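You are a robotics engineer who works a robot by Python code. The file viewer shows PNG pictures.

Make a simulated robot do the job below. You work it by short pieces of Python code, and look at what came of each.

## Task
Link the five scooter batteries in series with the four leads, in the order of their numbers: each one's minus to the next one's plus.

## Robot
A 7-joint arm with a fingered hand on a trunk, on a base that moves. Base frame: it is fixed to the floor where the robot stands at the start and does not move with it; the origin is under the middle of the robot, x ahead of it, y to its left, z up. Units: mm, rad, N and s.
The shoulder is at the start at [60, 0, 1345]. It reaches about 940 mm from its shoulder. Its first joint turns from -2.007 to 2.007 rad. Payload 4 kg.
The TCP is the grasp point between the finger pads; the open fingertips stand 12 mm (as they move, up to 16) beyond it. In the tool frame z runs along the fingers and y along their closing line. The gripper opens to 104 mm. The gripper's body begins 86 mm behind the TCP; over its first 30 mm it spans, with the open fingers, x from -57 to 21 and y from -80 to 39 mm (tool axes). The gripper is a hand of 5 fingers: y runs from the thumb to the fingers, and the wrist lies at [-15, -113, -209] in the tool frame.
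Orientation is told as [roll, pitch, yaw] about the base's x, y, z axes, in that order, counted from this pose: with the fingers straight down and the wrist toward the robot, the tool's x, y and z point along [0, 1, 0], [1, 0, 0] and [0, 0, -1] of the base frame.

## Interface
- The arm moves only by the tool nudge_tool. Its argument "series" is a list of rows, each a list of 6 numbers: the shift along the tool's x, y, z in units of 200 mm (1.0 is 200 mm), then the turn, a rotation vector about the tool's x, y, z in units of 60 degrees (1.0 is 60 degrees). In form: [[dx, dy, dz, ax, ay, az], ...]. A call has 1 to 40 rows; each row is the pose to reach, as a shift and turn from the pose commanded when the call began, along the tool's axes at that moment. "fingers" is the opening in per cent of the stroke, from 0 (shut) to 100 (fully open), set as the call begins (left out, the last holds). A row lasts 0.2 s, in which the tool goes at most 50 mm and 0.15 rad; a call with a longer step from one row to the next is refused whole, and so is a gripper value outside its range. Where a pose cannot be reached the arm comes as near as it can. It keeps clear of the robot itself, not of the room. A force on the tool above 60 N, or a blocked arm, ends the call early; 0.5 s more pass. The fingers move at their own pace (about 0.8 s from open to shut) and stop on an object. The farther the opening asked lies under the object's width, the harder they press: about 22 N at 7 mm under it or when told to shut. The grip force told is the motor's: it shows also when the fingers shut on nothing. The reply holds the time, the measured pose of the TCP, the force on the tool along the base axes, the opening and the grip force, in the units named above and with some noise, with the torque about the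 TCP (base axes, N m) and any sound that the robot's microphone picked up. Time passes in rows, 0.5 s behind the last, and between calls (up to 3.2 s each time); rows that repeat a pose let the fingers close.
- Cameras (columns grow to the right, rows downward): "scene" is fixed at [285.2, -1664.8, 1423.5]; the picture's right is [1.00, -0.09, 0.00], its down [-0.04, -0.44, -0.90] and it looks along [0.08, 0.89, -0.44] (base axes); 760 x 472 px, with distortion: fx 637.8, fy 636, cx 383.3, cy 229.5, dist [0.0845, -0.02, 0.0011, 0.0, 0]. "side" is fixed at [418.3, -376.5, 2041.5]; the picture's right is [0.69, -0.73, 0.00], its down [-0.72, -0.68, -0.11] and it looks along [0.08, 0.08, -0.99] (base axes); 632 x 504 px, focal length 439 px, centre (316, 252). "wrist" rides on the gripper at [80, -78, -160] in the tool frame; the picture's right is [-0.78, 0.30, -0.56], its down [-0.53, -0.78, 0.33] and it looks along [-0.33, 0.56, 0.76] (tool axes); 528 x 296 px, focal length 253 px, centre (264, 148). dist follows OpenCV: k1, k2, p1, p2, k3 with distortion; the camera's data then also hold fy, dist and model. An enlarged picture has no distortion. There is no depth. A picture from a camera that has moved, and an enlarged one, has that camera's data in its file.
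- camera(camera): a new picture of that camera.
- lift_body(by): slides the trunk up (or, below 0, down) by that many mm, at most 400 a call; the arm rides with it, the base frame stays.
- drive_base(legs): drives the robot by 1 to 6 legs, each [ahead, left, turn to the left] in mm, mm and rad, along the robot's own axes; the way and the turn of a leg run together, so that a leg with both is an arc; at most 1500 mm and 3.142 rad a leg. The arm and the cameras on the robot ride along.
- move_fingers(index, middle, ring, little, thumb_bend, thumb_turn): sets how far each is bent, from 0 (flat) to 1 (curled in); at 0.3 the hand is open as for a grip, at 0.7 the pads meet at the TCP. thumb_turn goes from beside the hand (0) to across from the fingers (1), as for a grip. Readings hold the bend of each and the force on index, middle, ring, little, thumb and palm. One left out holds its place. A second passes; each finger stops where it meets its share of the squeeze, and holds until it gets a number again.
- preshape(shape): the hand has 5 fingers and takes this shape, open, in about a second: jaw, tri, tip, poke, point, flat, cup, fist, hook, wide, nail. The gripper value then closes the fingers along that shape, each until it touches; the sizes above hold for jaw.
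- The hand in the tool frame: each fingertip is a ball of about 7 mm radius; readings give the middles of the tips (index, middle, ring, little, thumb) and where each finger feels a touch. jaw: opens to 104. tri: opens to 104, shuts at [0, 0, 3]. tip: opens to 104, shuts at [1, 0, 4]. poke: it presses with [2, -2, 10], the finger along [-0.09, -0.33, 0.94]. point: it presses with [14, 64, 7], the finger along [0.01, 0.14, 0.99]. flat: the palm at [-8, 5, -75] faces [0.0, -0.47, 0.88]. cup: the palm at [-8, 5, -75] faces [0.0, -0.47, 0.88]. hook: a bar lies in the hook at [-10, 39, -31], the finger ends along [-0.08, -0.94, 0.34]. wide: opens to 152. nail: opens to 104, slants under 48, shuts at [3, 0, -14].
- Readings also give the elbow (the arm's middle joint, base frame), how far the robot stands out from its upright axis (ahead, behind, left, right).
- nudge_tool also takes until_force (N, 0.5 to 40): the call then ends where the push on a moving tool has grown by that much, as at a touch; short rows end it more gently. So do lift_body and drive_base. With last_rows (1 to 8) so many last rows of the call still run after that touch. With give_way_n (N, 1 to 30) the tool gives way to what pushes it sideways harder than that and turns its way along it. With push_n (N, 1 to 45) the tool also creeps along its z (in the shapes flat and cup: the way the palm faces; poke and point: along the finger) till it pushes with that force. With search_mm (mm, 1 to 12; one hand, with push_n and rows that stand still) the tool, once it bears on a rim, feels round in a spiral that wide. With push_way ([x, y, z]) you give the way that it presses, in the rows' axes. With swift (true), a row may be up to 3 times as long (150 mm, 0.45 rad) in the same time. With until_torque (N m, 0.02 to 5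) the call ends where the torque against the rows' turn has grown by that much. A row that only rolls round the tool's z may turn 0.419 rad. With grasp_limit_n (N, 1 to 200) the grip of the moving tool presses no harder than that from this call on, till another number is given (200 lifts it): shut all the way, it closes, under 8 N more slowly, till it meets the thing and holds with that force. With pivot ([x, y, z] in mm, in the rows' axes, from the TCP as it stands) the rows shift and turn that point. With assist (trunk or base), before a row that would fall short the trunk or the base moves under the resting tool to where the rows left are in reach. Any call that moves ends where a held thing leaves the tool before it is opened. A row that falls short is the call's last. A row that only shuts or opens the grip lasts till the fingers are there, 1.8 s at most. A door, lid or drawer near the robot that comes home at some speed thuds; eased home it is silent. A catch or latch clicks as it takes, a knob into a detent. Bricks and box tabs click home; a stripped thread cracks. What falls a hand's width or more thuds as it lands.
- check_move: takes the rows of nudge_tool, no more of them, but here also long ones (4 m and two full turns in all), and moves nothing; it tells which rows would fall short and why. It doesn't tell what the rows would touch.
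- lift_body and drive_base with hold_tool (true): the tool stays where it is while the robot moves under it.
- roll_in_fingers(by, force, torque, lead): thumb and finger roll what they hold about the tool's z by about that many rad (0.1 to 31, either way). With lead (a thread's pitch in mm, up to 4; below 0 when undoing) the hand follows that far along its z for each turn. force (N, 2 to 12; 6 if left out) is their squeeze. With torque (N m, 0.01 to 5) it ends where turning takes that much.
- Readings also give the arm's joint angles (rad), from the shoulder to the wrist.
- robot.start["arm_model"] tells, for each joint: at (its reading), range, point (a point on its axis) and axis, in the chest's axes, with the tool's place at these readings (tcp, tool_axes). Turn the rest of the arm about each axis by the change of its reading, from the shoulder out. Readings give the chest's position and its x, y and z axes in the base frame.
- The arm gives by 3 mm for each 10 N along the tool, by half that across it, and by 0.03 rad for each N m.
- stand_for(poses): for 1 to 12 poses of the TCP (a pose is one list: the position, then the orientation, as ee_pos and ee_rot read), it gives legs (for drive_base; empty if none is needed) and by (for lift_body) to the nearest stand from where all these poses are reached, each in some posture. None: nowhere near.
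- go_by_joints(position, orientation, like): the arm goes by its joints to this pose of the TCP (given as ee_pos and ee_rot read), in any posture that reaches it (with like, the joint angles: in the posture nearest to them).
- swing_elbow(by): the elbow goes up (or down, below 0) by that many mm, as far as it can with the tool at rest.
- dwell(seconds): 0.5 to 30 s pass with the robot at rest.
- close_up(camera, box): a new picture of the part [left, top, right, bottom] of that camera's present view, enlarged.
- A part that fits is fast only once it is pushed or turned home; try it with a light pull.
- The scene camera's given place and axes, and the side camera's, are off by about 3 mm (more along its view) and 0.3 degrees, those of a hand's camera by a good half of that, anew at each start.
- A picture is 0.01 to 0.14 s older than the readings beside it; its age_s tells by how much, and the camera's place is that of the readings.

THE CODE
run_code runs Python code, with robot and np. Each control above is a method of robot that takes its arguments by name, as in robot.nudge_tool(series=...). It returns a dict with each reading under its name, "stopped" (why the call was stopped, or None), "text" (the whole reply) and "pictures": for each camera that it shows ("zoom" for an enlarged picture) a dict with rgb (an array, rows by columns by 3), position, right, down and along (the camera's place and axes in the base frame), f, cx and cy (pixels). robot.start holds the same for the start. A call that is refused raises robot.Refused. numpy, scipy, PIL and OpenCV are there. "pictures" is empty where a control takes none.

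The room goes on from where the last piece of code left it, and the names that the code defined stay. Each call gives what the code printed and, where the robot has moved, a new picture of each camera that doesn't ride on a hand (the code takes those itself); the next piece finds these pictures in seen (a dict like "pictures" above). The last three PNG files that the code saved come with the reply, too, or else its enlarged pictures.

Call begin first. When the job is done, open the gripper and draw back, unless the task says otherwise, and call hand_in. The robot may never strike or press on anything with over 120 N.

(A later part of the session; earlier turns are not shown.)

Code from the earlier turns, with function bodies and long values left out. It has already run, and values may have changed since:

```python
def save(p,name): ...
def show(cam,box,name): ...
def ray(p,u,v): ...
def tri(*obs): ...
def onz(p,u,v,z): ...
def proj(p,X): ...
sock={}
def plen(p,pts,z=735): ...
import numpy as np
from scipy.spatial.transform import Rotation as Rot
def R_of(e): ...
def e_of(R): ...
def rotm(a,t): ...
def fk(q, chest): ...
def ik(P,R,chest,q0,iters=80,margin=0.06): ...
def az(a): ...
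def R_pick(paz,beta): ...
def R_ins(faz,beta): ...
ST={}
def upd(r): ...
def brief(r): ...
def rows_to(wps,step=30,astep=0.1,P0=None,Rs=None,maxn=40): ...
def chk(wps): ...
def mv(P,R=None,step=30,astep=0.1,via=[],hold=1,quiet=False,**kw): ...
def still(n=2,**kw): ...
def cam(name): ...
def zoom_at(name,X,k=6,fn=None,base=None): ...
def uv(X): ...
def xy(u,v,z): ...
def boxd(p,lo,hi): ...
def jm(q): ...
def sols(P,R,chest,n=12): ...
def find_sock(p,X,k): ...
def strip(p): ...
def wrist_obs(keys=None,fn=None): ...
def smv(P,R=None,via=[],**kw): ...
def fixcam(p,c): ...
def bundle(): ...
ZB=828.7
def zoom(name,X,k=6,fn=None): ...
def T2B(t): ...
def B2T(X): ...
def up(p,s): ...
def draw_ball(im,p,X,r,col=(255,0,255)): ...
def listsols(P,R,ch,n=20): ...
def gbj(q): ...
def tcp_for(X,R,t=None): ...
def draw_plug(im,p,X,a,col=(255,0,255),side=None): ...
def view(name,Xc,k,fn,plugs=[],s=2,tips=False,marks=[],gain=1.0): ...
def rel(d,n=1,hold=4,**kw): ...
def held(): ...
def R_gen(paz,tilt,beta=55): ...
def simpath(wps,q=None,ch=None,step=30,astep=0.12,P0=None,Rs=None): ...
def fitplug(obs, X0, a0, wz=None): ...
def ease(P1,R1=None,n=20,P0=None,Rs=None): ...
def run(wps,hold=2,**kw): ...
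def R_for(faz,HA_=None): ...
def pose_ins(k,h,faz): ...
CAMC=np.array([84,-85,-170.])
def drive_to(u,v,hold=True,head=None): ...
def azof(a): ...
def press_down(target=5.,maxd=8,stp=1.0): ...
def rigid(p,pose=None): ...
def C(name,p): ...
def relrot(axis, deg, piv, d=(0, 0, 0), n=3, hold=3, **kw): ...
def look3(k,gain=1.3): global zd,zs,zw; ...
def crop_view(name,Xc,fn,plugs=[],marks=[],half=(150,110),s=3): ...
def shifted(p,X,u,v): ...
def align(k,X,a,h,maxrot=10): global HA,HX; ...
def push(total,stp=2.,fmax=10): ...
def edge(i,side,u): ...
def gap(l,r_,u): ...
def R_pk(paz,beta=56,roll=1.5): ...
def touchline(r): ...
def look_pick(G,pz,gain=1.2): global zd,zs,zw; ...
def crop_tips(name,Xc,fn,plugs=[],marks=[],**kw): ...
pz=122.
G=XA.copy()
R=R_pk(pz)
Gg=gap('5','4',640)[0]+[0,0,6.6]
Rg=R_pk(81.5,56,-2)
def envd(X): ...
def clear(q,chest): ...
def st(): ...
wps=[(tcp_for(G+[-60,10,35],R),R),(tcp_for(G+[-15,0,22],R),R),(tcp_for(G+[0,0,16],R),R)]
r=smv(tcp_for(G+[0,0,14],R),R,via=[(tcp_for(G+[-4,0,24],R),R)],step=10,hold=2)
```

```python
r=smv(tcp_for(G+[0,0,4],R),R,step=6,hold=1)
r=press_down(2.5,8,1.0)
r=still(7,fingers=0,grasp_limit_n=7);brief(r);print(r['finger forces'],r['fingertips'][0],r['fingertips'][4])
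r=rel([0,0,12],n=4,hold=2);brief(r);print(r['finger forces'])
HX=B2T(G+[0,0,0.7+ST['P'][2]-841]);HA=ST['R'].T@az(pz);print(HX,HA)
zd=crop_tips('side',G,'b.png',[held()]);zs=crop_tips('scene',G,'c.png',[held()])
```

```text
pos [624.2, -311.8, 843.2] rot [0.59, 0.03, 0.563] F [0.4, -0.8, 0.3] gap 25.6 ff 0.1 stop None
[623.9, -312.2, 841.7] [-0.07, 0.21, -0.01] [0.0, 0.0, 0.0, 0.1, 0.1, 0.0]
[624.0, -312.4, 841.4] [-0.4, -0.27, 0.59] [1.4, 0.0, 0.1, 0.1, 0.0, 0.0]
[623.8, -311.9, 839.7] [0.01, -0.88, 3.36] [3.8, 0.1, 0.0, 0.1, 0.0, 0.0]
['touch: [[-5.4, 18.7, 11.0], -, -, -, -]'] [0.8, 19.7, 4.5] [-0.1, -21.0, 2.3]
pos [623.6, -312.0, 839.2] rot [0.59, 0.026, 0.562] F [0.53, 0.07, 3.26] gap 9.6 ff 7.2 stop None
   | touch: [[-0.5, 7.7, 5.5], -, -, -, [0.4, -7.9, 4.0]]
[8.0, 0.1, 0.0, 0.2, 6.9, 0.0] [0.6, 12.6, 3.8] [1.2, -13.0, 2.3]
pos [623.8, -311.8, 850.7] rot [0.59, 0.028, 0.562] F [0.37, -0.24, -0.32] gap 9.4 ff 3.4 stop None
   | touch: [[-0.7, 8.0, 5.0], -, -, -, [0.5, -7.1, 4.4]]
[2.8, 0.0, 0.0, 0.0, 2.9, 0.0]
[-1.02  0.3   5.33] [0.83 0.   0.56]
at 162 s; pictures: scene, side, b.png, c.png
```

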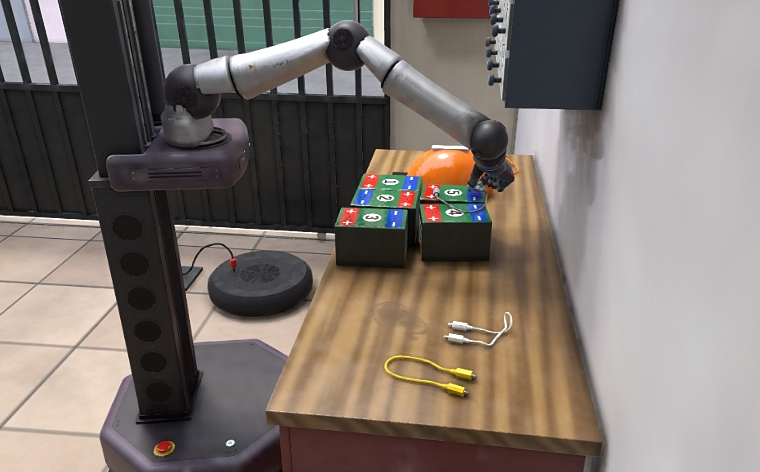

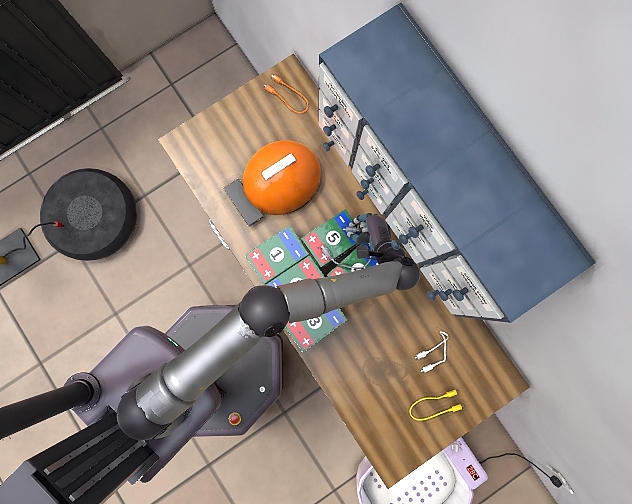

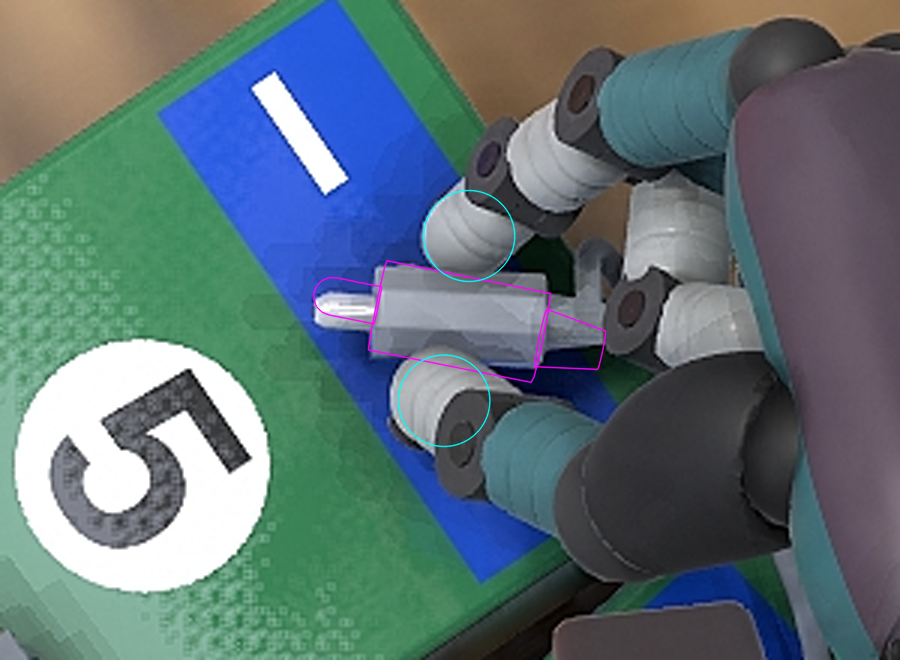

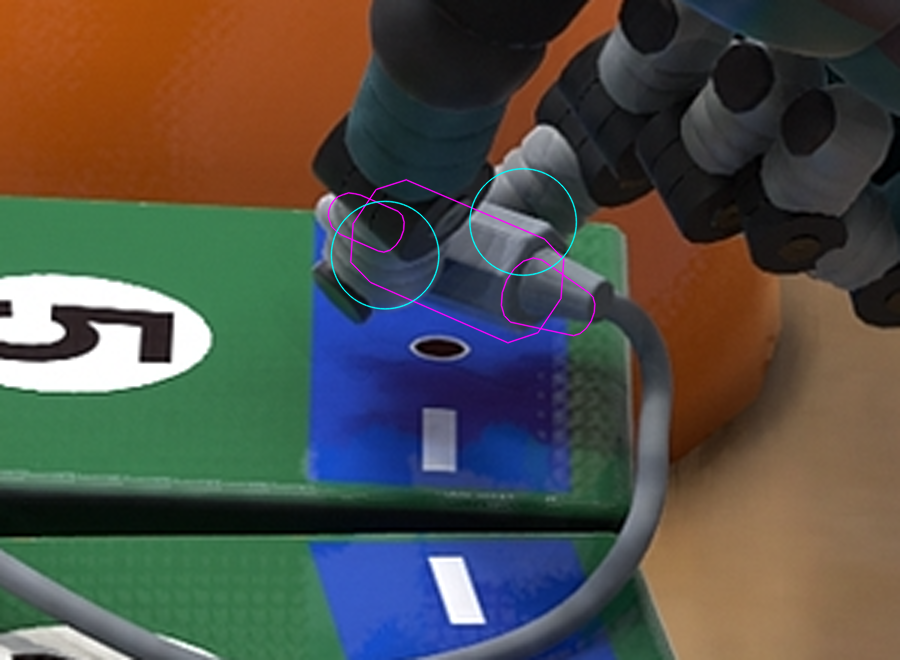

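```python
X,a=fitplug([(zd,332,310,20),(zd,603,322,-22),(zd,543,320,-13),(zs,604,297,-22),(zs,335,213,20)],*held())
print(X,a,azof(a));HX=B2T(X);HA=ST['R'].T@a;print(HX,HA)
def pose_lay(Gc,paz,h,R0_=None):
    Rr=ST['R'] if R0_ is None else R0_
    R=rotm([0,0,1.],np.radians(paz-azof(Rr@HA)))@Rr
    return Gc+np.array([0,0,h])-R@HX,R
ZP=ZB+7.2
Gg=gap('5','4',640)[0];Gg[2]=ZP
P1,R1=pose_lay(Gg,81.5,5)
r=smv(P1,R1,via=[pose_lay(Gg,81.5,12)],step=8,astep=0.08,hold=2);st();print(r['finger forces'])
zd=crop_tips('side',Gg,'b.png',[(Gg,az(81.5))]);zs=crop_tips('scene',Gg,'c.png',[held()])
zw=view('wrist',Gg,3,'a.png',[held()],tips=True)
```

```text
res [-0.3  0.2  0.1 -0.2  0.3 -0.2 -0.6  0.1  0.3 -0. ]
[ 623.44 -309.6   846.63] [-0.66  0.75  0.  ] 131.49584560240658
[-0.54  0.98  4.51] [ 0.82 -0.16  0.55]
pos [578.2, -349.2, 846.0] rot [0.594, 0.033, -0.309] F [-0.13, -0.13, -0.07] gap 9.3 ff 3.0 stop None
   | touch: [[0.2, 7.7, 5.2], -, -, -, [1.3, -6.9, 3.9]]
q [ 0.    0.94 -0.5   1.67 -1.24 -0.79  1.85] chest [ -60.2 -272.9 1078.     0. ] clear 69
[2.9, 0.1, 0.0, 0.1, 2.8, 0.1]
at 166 s; pictures: scene, side, b.png, c.png, a.png
```

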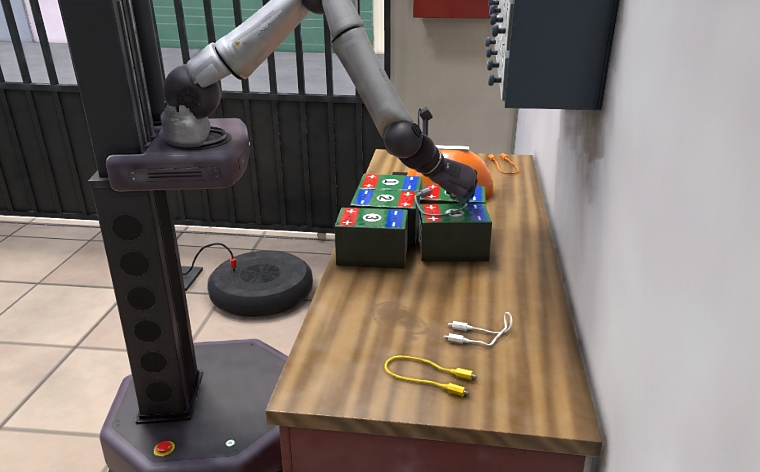

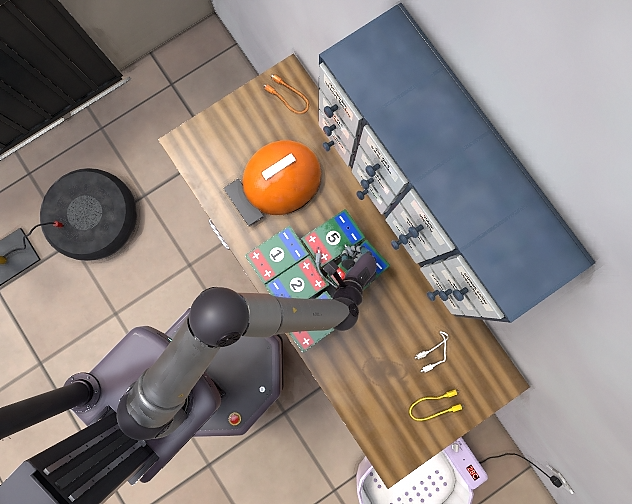

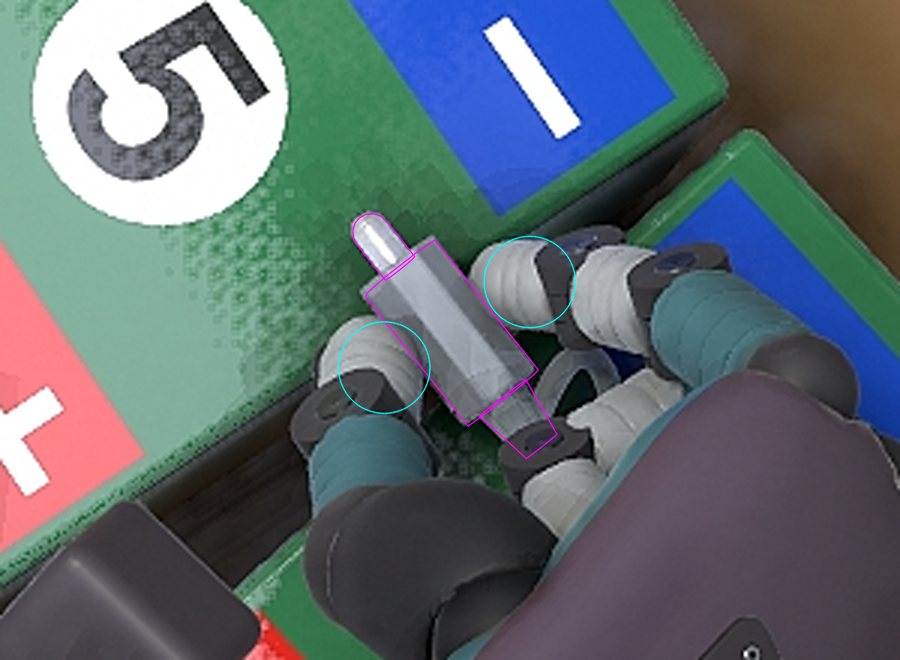

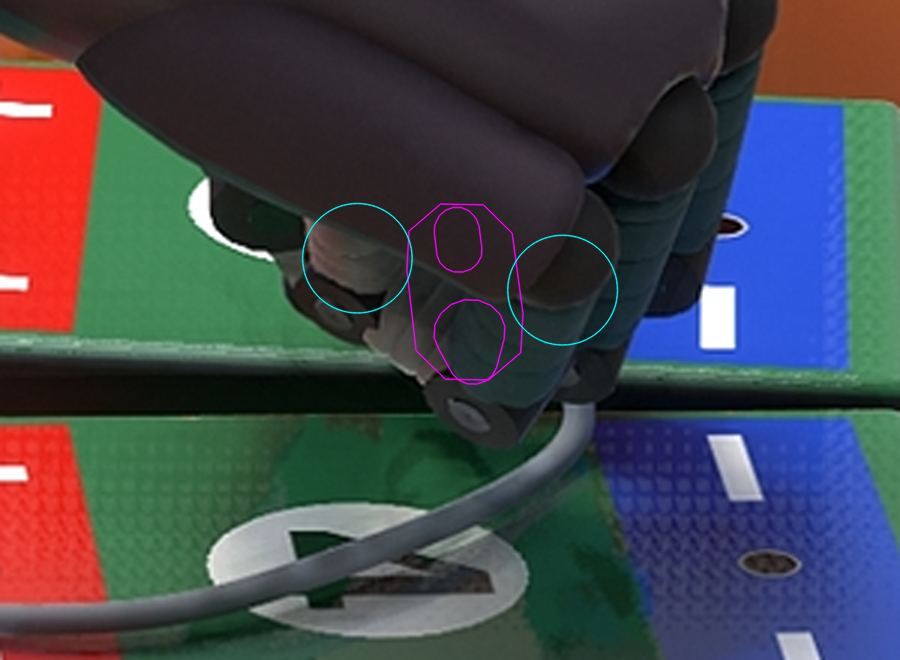

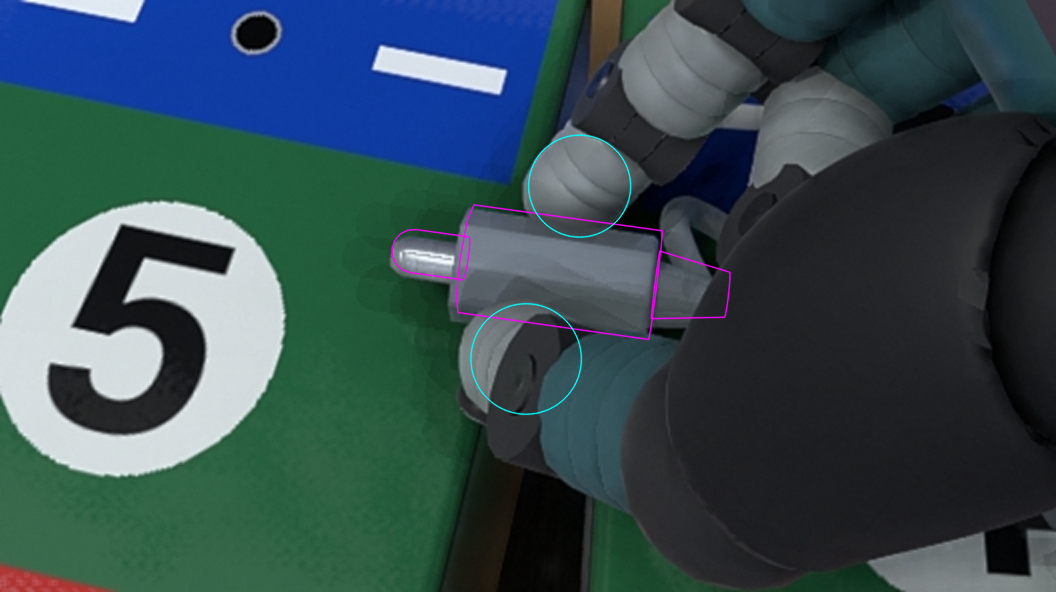

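```python
r=rel([0,0,-3],n=2,hold=1)
r=press_down(1.0,6,1.0)
r=still(4,fingers=20);brief(r);print(r['fingertips'][0],r['fingertips'][4])
Rg=R_pk(81.5,56,-1.5)
r=smv(tcp_for(Gg+[0,0,2.5],Rg),Rg,step=3,astep=0.05,hold=2)
look_pick(Gg,81.5)
```

```text
[577.7, -348.7, 840.8] [0.15, 0.14, 0.01] [2.7, 0.0, 0.0, 0.1, 2.8, 0.1]
[577.2, -348.0, 841.7] [0.11, 0.04, 0.8] [2.7, 0.0, 0.0, 0.0, 2.8, 0.1]
[577.0, -347.9, 841.5] [-0.25, -0.19, 1.5] [2.9, 0.1, 0.1, 0.0, 2.9, 0.0]
['touch: [[-0.5, 8.2, 4.6], -, -, -, [-0.6, -7.1, 3.8]]'] [1.1, 13.3, 4.1] [0.2, -12.1, 3.0]
pos [577.7, -348.1, 839.3] rot [0.594, 0.033, -0.309] F [0.12, -0.03, 0.49] gap 18.8 ff 0.1 stop None
[-0.4, 16.8, 3.5] [-0.1, -18.9, 3.5]
pos [577.6, -349.0, 841.2] rot [0.59, -0.028, -0.153] F [-0.09, -0.13, 0.34] gap 18.8 ff 0.1 stop None
at 172 s; pictures: scene, side, a.png, b.png, c.png
```

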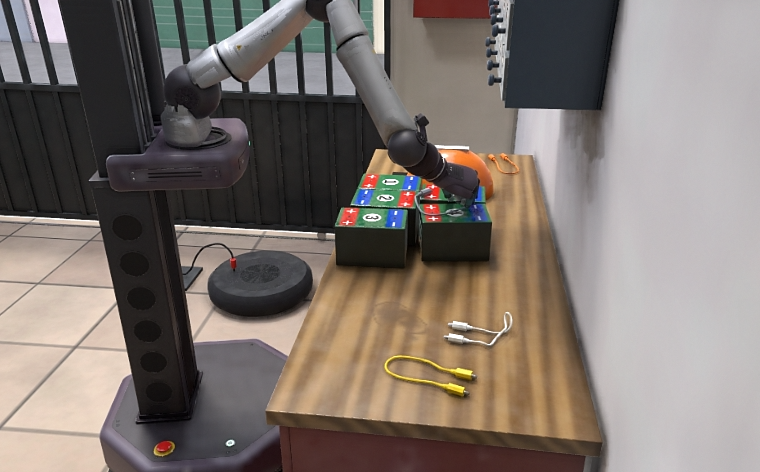

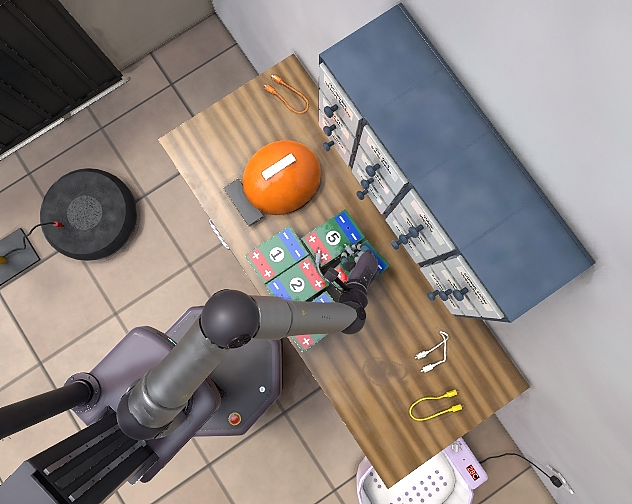

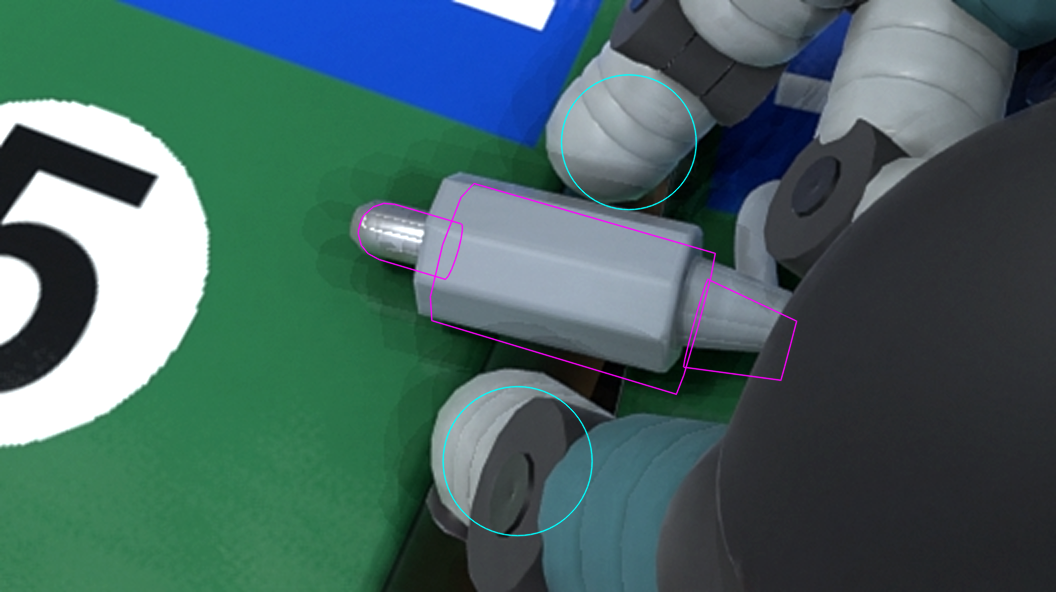

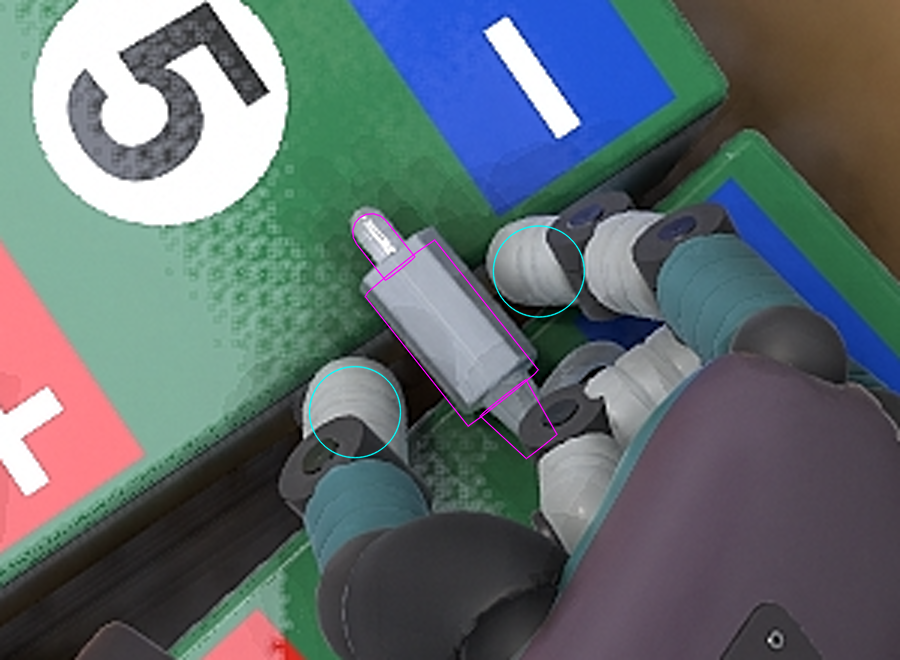

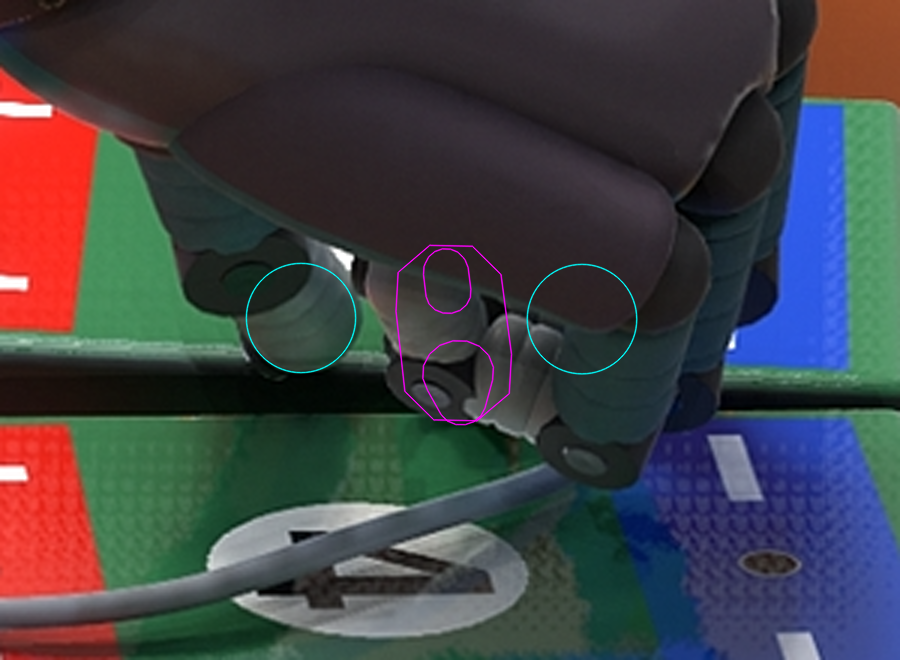

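```python
r=rel(-az(81.5)*0.8+[0,0,-1.5],n=1,hold=2);print(r['ee_pos'],r['mean force'])
r=press_down(2.0,3.5,1.0)
zw=view('wrist',Gg,4,'a.png',[(Gg,az(81.5))],tips=True,gain=1.2)
zs=crop_tips('scene',Gg,'c.png',[(Gg,az(81.5))])
```

```text
[577.8, -349.3, 839.3] [0.28, 0.09, 0.3]
[577.7, -349.3, 839.2] [-0.1, 0.1, 0.03] [0.1, 0.1, 0.0, 0.0, 0.0, 0.0]
[577.6, -349.8, 837.7] [-0.12, -0.01, -0.06] [0.0, 0.0, 0.1, 0.0, 0.0, 0.1]
[577.4, -350.0, 836.5] [-0.12, -0.25, 0.2] [0.0, 0.1, 0.0, 0.0, 0.0, 0.0]
[577.9, -350.7, 835.7] [-0.08, -0.43, 0.79] [2.3, 0.0, 0.1, 0.1, 0.0, 0.0]
['touch: [[2.3, 18.6, 12.8], -, -, -, -]'] [-0.2, 17.4, 4.4] [-0.1, -18.9, 3.5]
at 177 s; pictures: scene, side, a.png, c.png
```

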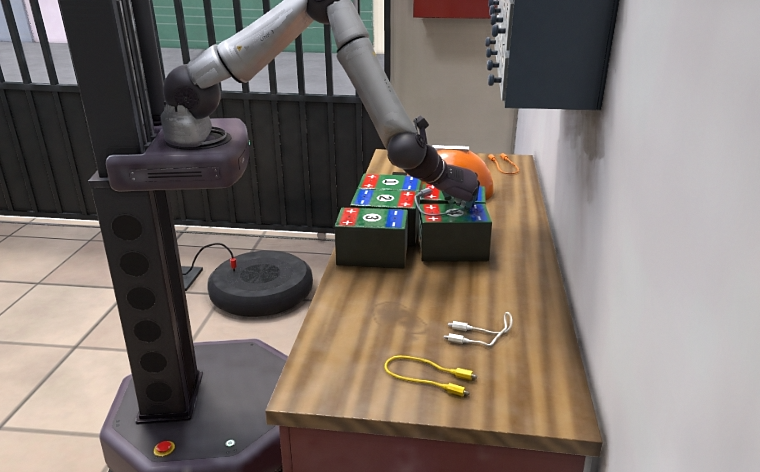

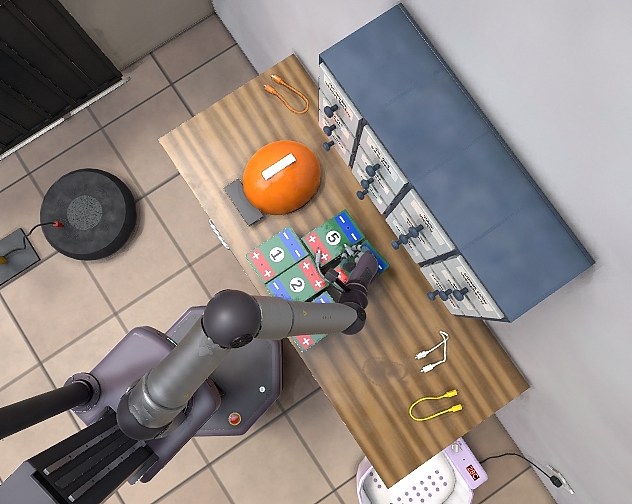

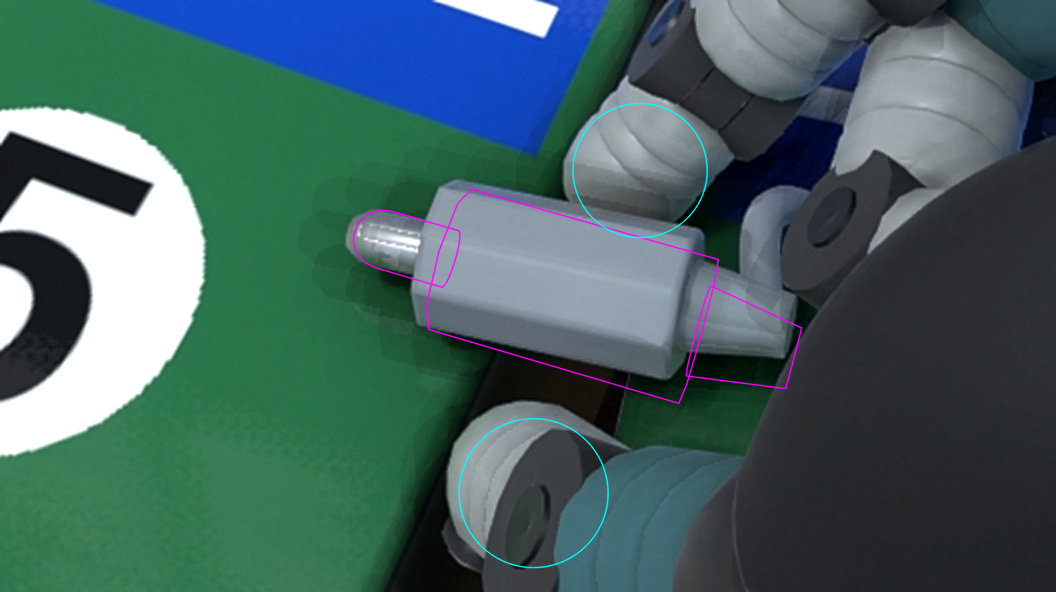

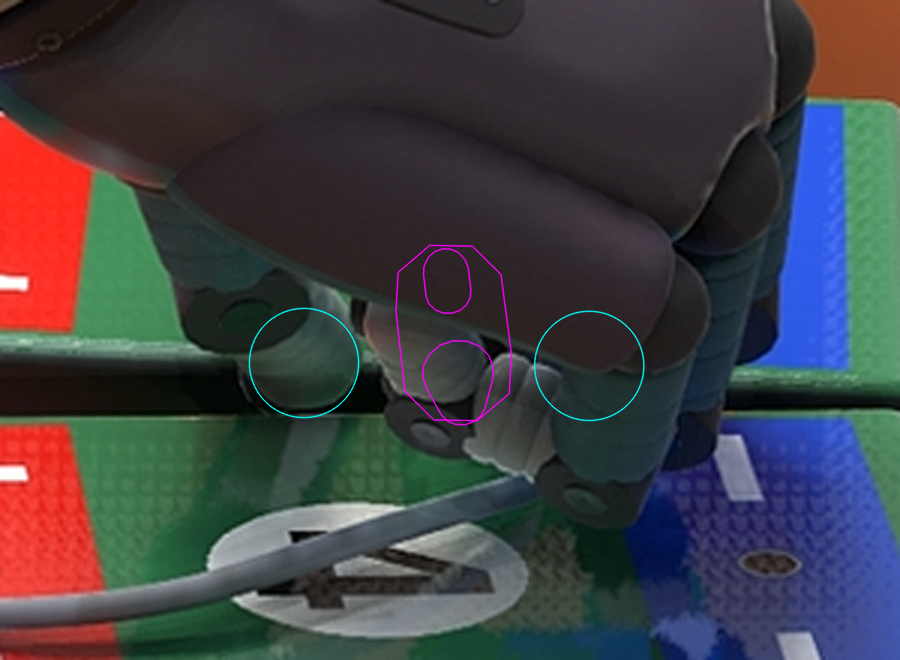

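```python
r=rel([0,0,1.7],n=1,hold=2);print(r['ee_pos'])
r=still(6,fingers=0,grasp_limit_n=200);brief(r);print(r['finger forces'],r['fingertips'][0],r['fingertips'][4])
HX=B2T(Gg+az(81.5)*1.0);HA=ST['R'].T@az(81.5);print(HX,HA)
r=rel([0,0,25],n=5,hold=3);brief(r);print(r['finger forces'],r['fingertips'][0],r['fingertips'][4])
zw=view('wrist',held()[0],4,'a.png',[held()],tips=True,gain=1.2)
zd=view('side',xy(600,-220,ZB),6,'b.png',[held()],s=1.5)
```

```text
[578.3, -350.5, 836.7]
pos [578.3, -350.3, 837.2] rot [0.591, -0.029, -0.155] F [0.18, -0.06, 0.28] gap 10.3 ff 10.3 stop None
   | touch: [[1.9, 7.0, 2.6], -, -, -, [1.6, -7.6, 1.2]]
[8.2, 0.0, 0.0, 0.0, 8.3, 0.0] [2.0, 11.0, 3.7] [1.2, -11.9, 1.7]
[ 3.13 -0.25  3.66] [ 0.83 -0.01  0.56]
pos [576.8, -350.9, 863.7] rot [0.591, -0.029, -0.155] F [-0.19, -0.23, -0.1] gap 10.3 ff 9.4 stop None
   | touch: [[3.0, 6.5, 2.3], -, -, -, [2.9, -7.0, 1.0]]
[8.2, 0.0, 0.1, 0.0, 8.3, 0.1] [2.0, 11.0, 3.7] [1.2, -11.9, 1.7]
at 181 s; pictures: scene, side, a.png, b.png
```

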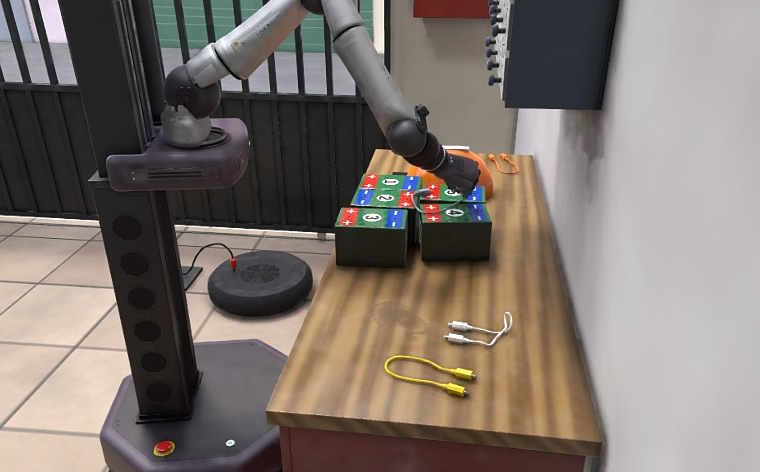

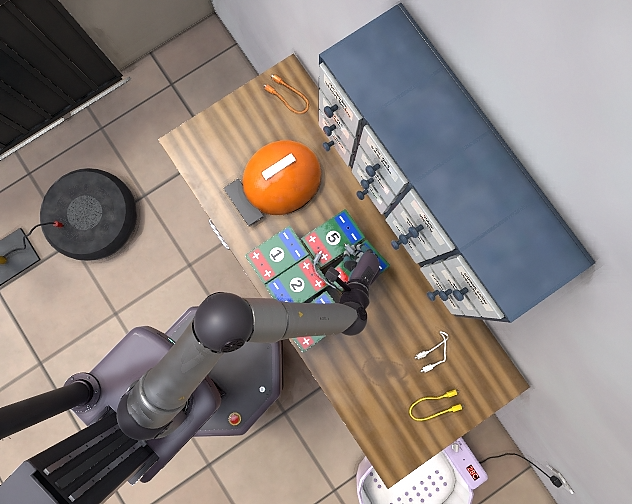

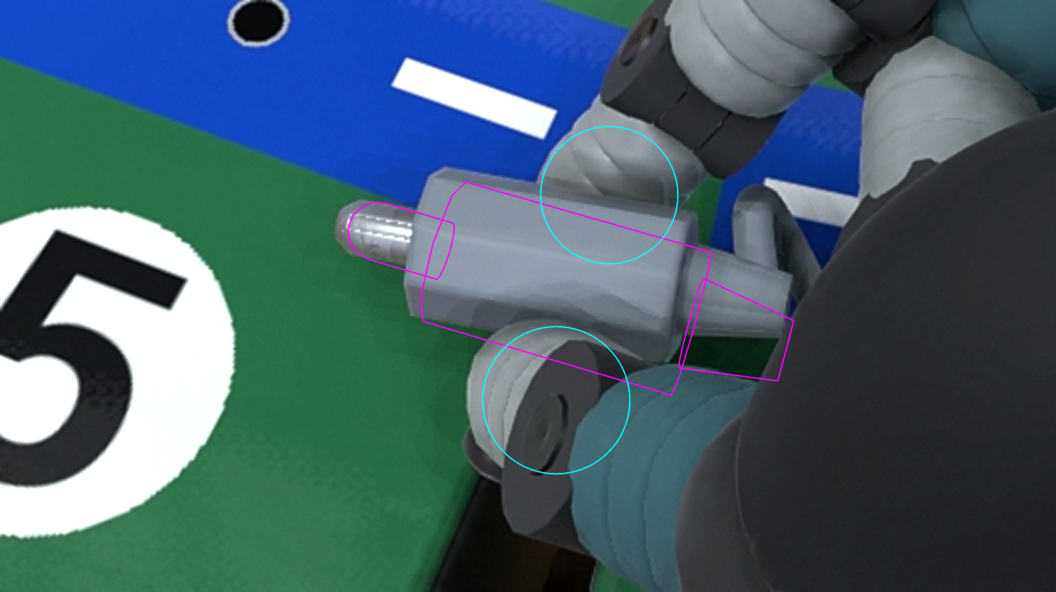

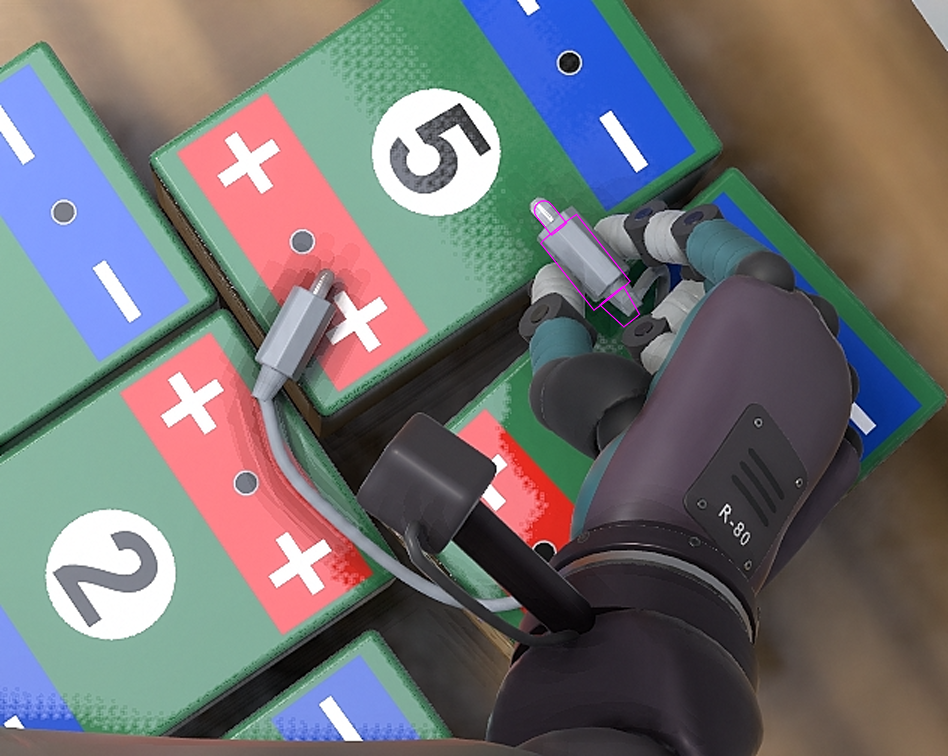

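```python
X,a=fitplug([(zw,365,229,20),(zw,790,304,-22),(zd,541,209,20),(zd,628,309,-22)],*held())
HX=B2T(X);HA=ST['R'].T@a;print(HX,HA,a)
def turn_path(P1,R1,n=5,bump=25):
    # tip the plug down about the closing line while yawing about the vertical
    P0=ST['P'].copy();Rs=ST['R'].copy()
    y0=azof(Rs[:,1]);y1=azof(R1[:,1]);dy=(y1-y0+180)%360-180
    R1b=rotm([0,0,1.],-np.radians(dy))@R1;rv=Rot.from_matrix(Rs.T@R1b).as_rotvec()
    return [(P0+(P1-P0)*s+np.array([0,0,bump])*np.sin(np.pi*s),rotm([0,0,1.],np.radians(dy*s))@Rs@Rot.from_rotvec(rv*s).as_matrix()) for s in np.linspace(0,1,n+1)[1:]]
P1,R1=pose_ins('4-',12,-90);print('cam',uv(P1+R1@CAMC))
wps=turn_path(P1,R1,5,15)
simpath(wps)
r=smv(*wps[-1],via=wps[:-1],astep=0.11,hold=3);st();print(r['finger forces'])
look3('4-')
```

```text
res [ 0.2 -0.  -1.1 -0.3 -0.1 -0.   0.7  0.9]
[ 6.97 -0.45 -0.18] [ 0.7  -0.03  0.71] [ 0.13  0.97 -0.2 ]
cam [ 558.41 -112.34  928.76]
[ 583. -363.  873.] True [-0.09  0.88 -0.59  1.63 -1.44 -0.71  1.79] cl 93
[ 589. -374.  880.] True [-0.23  0.87 -0.69  1.62 -1.56 -0.52  1.82] cl 93
[ 595. -386.  881.] True [-0.38  0.91 -0.78  1.61 -1.68 -0.34  1.85] cl 92
[ 601. -398.  876.] True [-0.52  1.03 -0.89  1.6  -1.78 -0.18  1.92] cl 95
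[ 608. -410.  868.] True [-0.67  1.26 -1.07  1.58 -1.84 -0.11  2.07] cl 80
pos [608.8, -410.9, 867.3] rot [-0.778, -0.026, 0.006] F [-0.06, -0.01, -0.18] gap 10.0 ff 10.0 stop None
   | touch: [[2.4, 7.0, 2.6], -, -, -, [2.0, -6.4, 1.5]]
q [-0.68  1.26 -1.07  1.58 -1.84 -0.11  2.06] chest [ -58.8 -272.8 1077.2    0. ] clear 79
[8.6, 0.1, 0.0, 0.0, 8.5, 0.1]
at 185 s; pictures: scene, side, a.png, b.png, c.png
```

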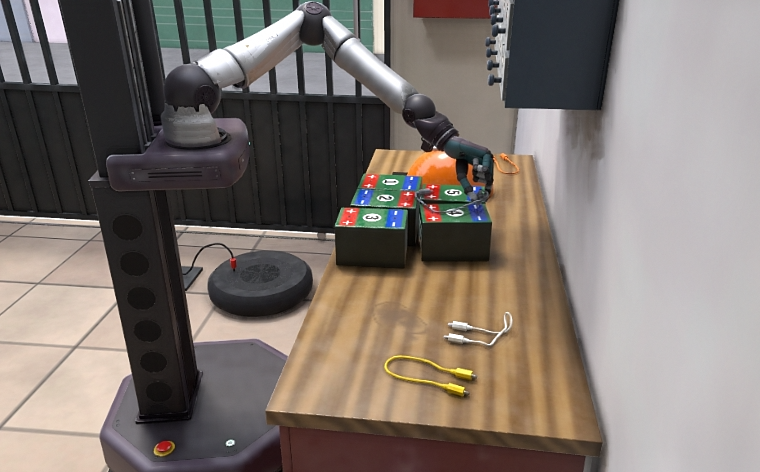

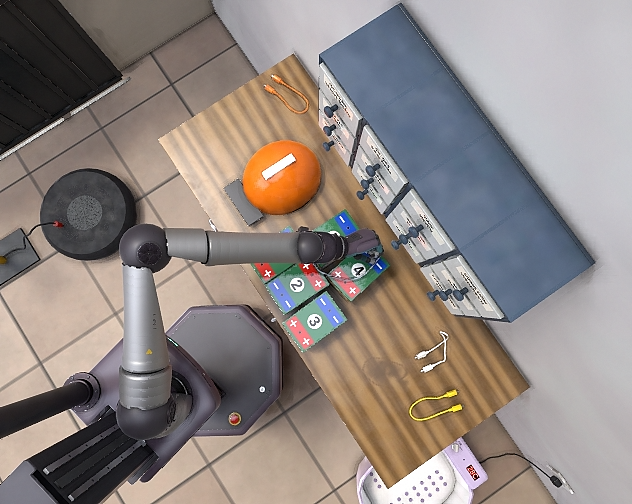

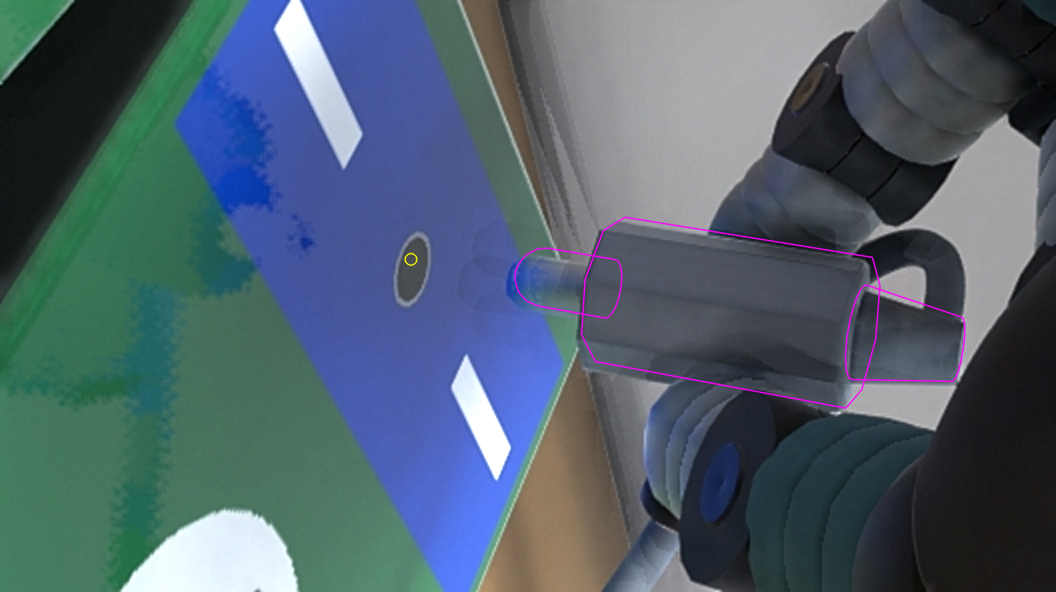

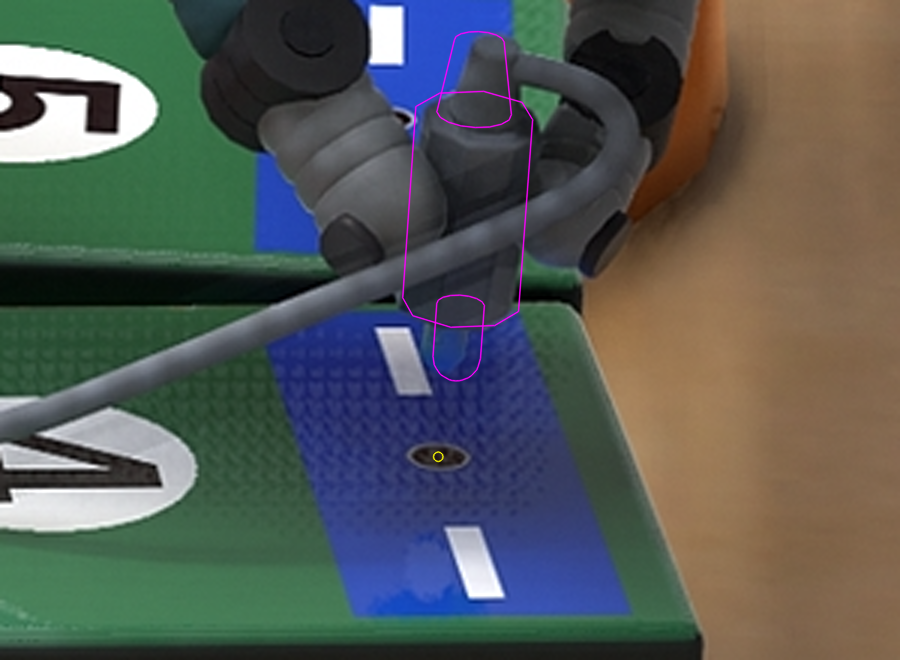

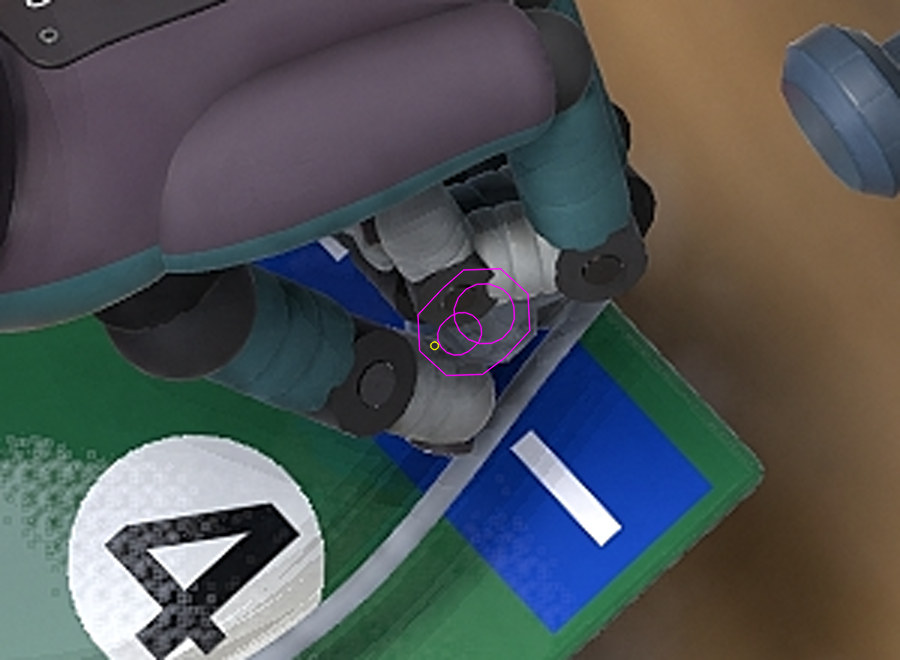

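```python
zw2=shifted(zw,sock['4-'],412,269)
X,a=fitplug([(zw2,533,281,20),(zw2,961,350,-22),(zw2,855,335,-12.7),(zs,443,350,20),(zs,495,45,-22),(zs,482,120,-12.7)],*held())
print(X,a,'tip-sock',X+a*23-sock['4-'],B2T(X),ST['R'].T@a)
```

```text
res [-0.   0.1 -0.4 -0.   0.5 -0.1  0.   0.  -0.2  0.5  0.1 -0.4]
[ 608.66 -405.04  862.31] [-0.06  0.09 -0.99] tip-sock [-0.03  1.84 10.72] [ 7.67 -0.23 -0.57] [ 0.76 -0.09  0.64]
at 185 s; pictures: none, as the robot has not moved
```

```python
r=align('4-',X,a,2.5)
look3('4-')
```

```text
pos [606.8, -407.9, 860.0] rot [-0.87, -0.091, 0.013] F [-0.18, 0.02, -0.04] gap 10.0 ff 9.6 stop None
   | touch: [[3.5, 7.5, 3.5], -, -, -, [1.8, -6.5, 2.2]]
[8.5, 0.0, 0.1, 0.0, 8.3, 0.0]
at 187 s; pictures: scene, side, a.png, b.png, c.png
```

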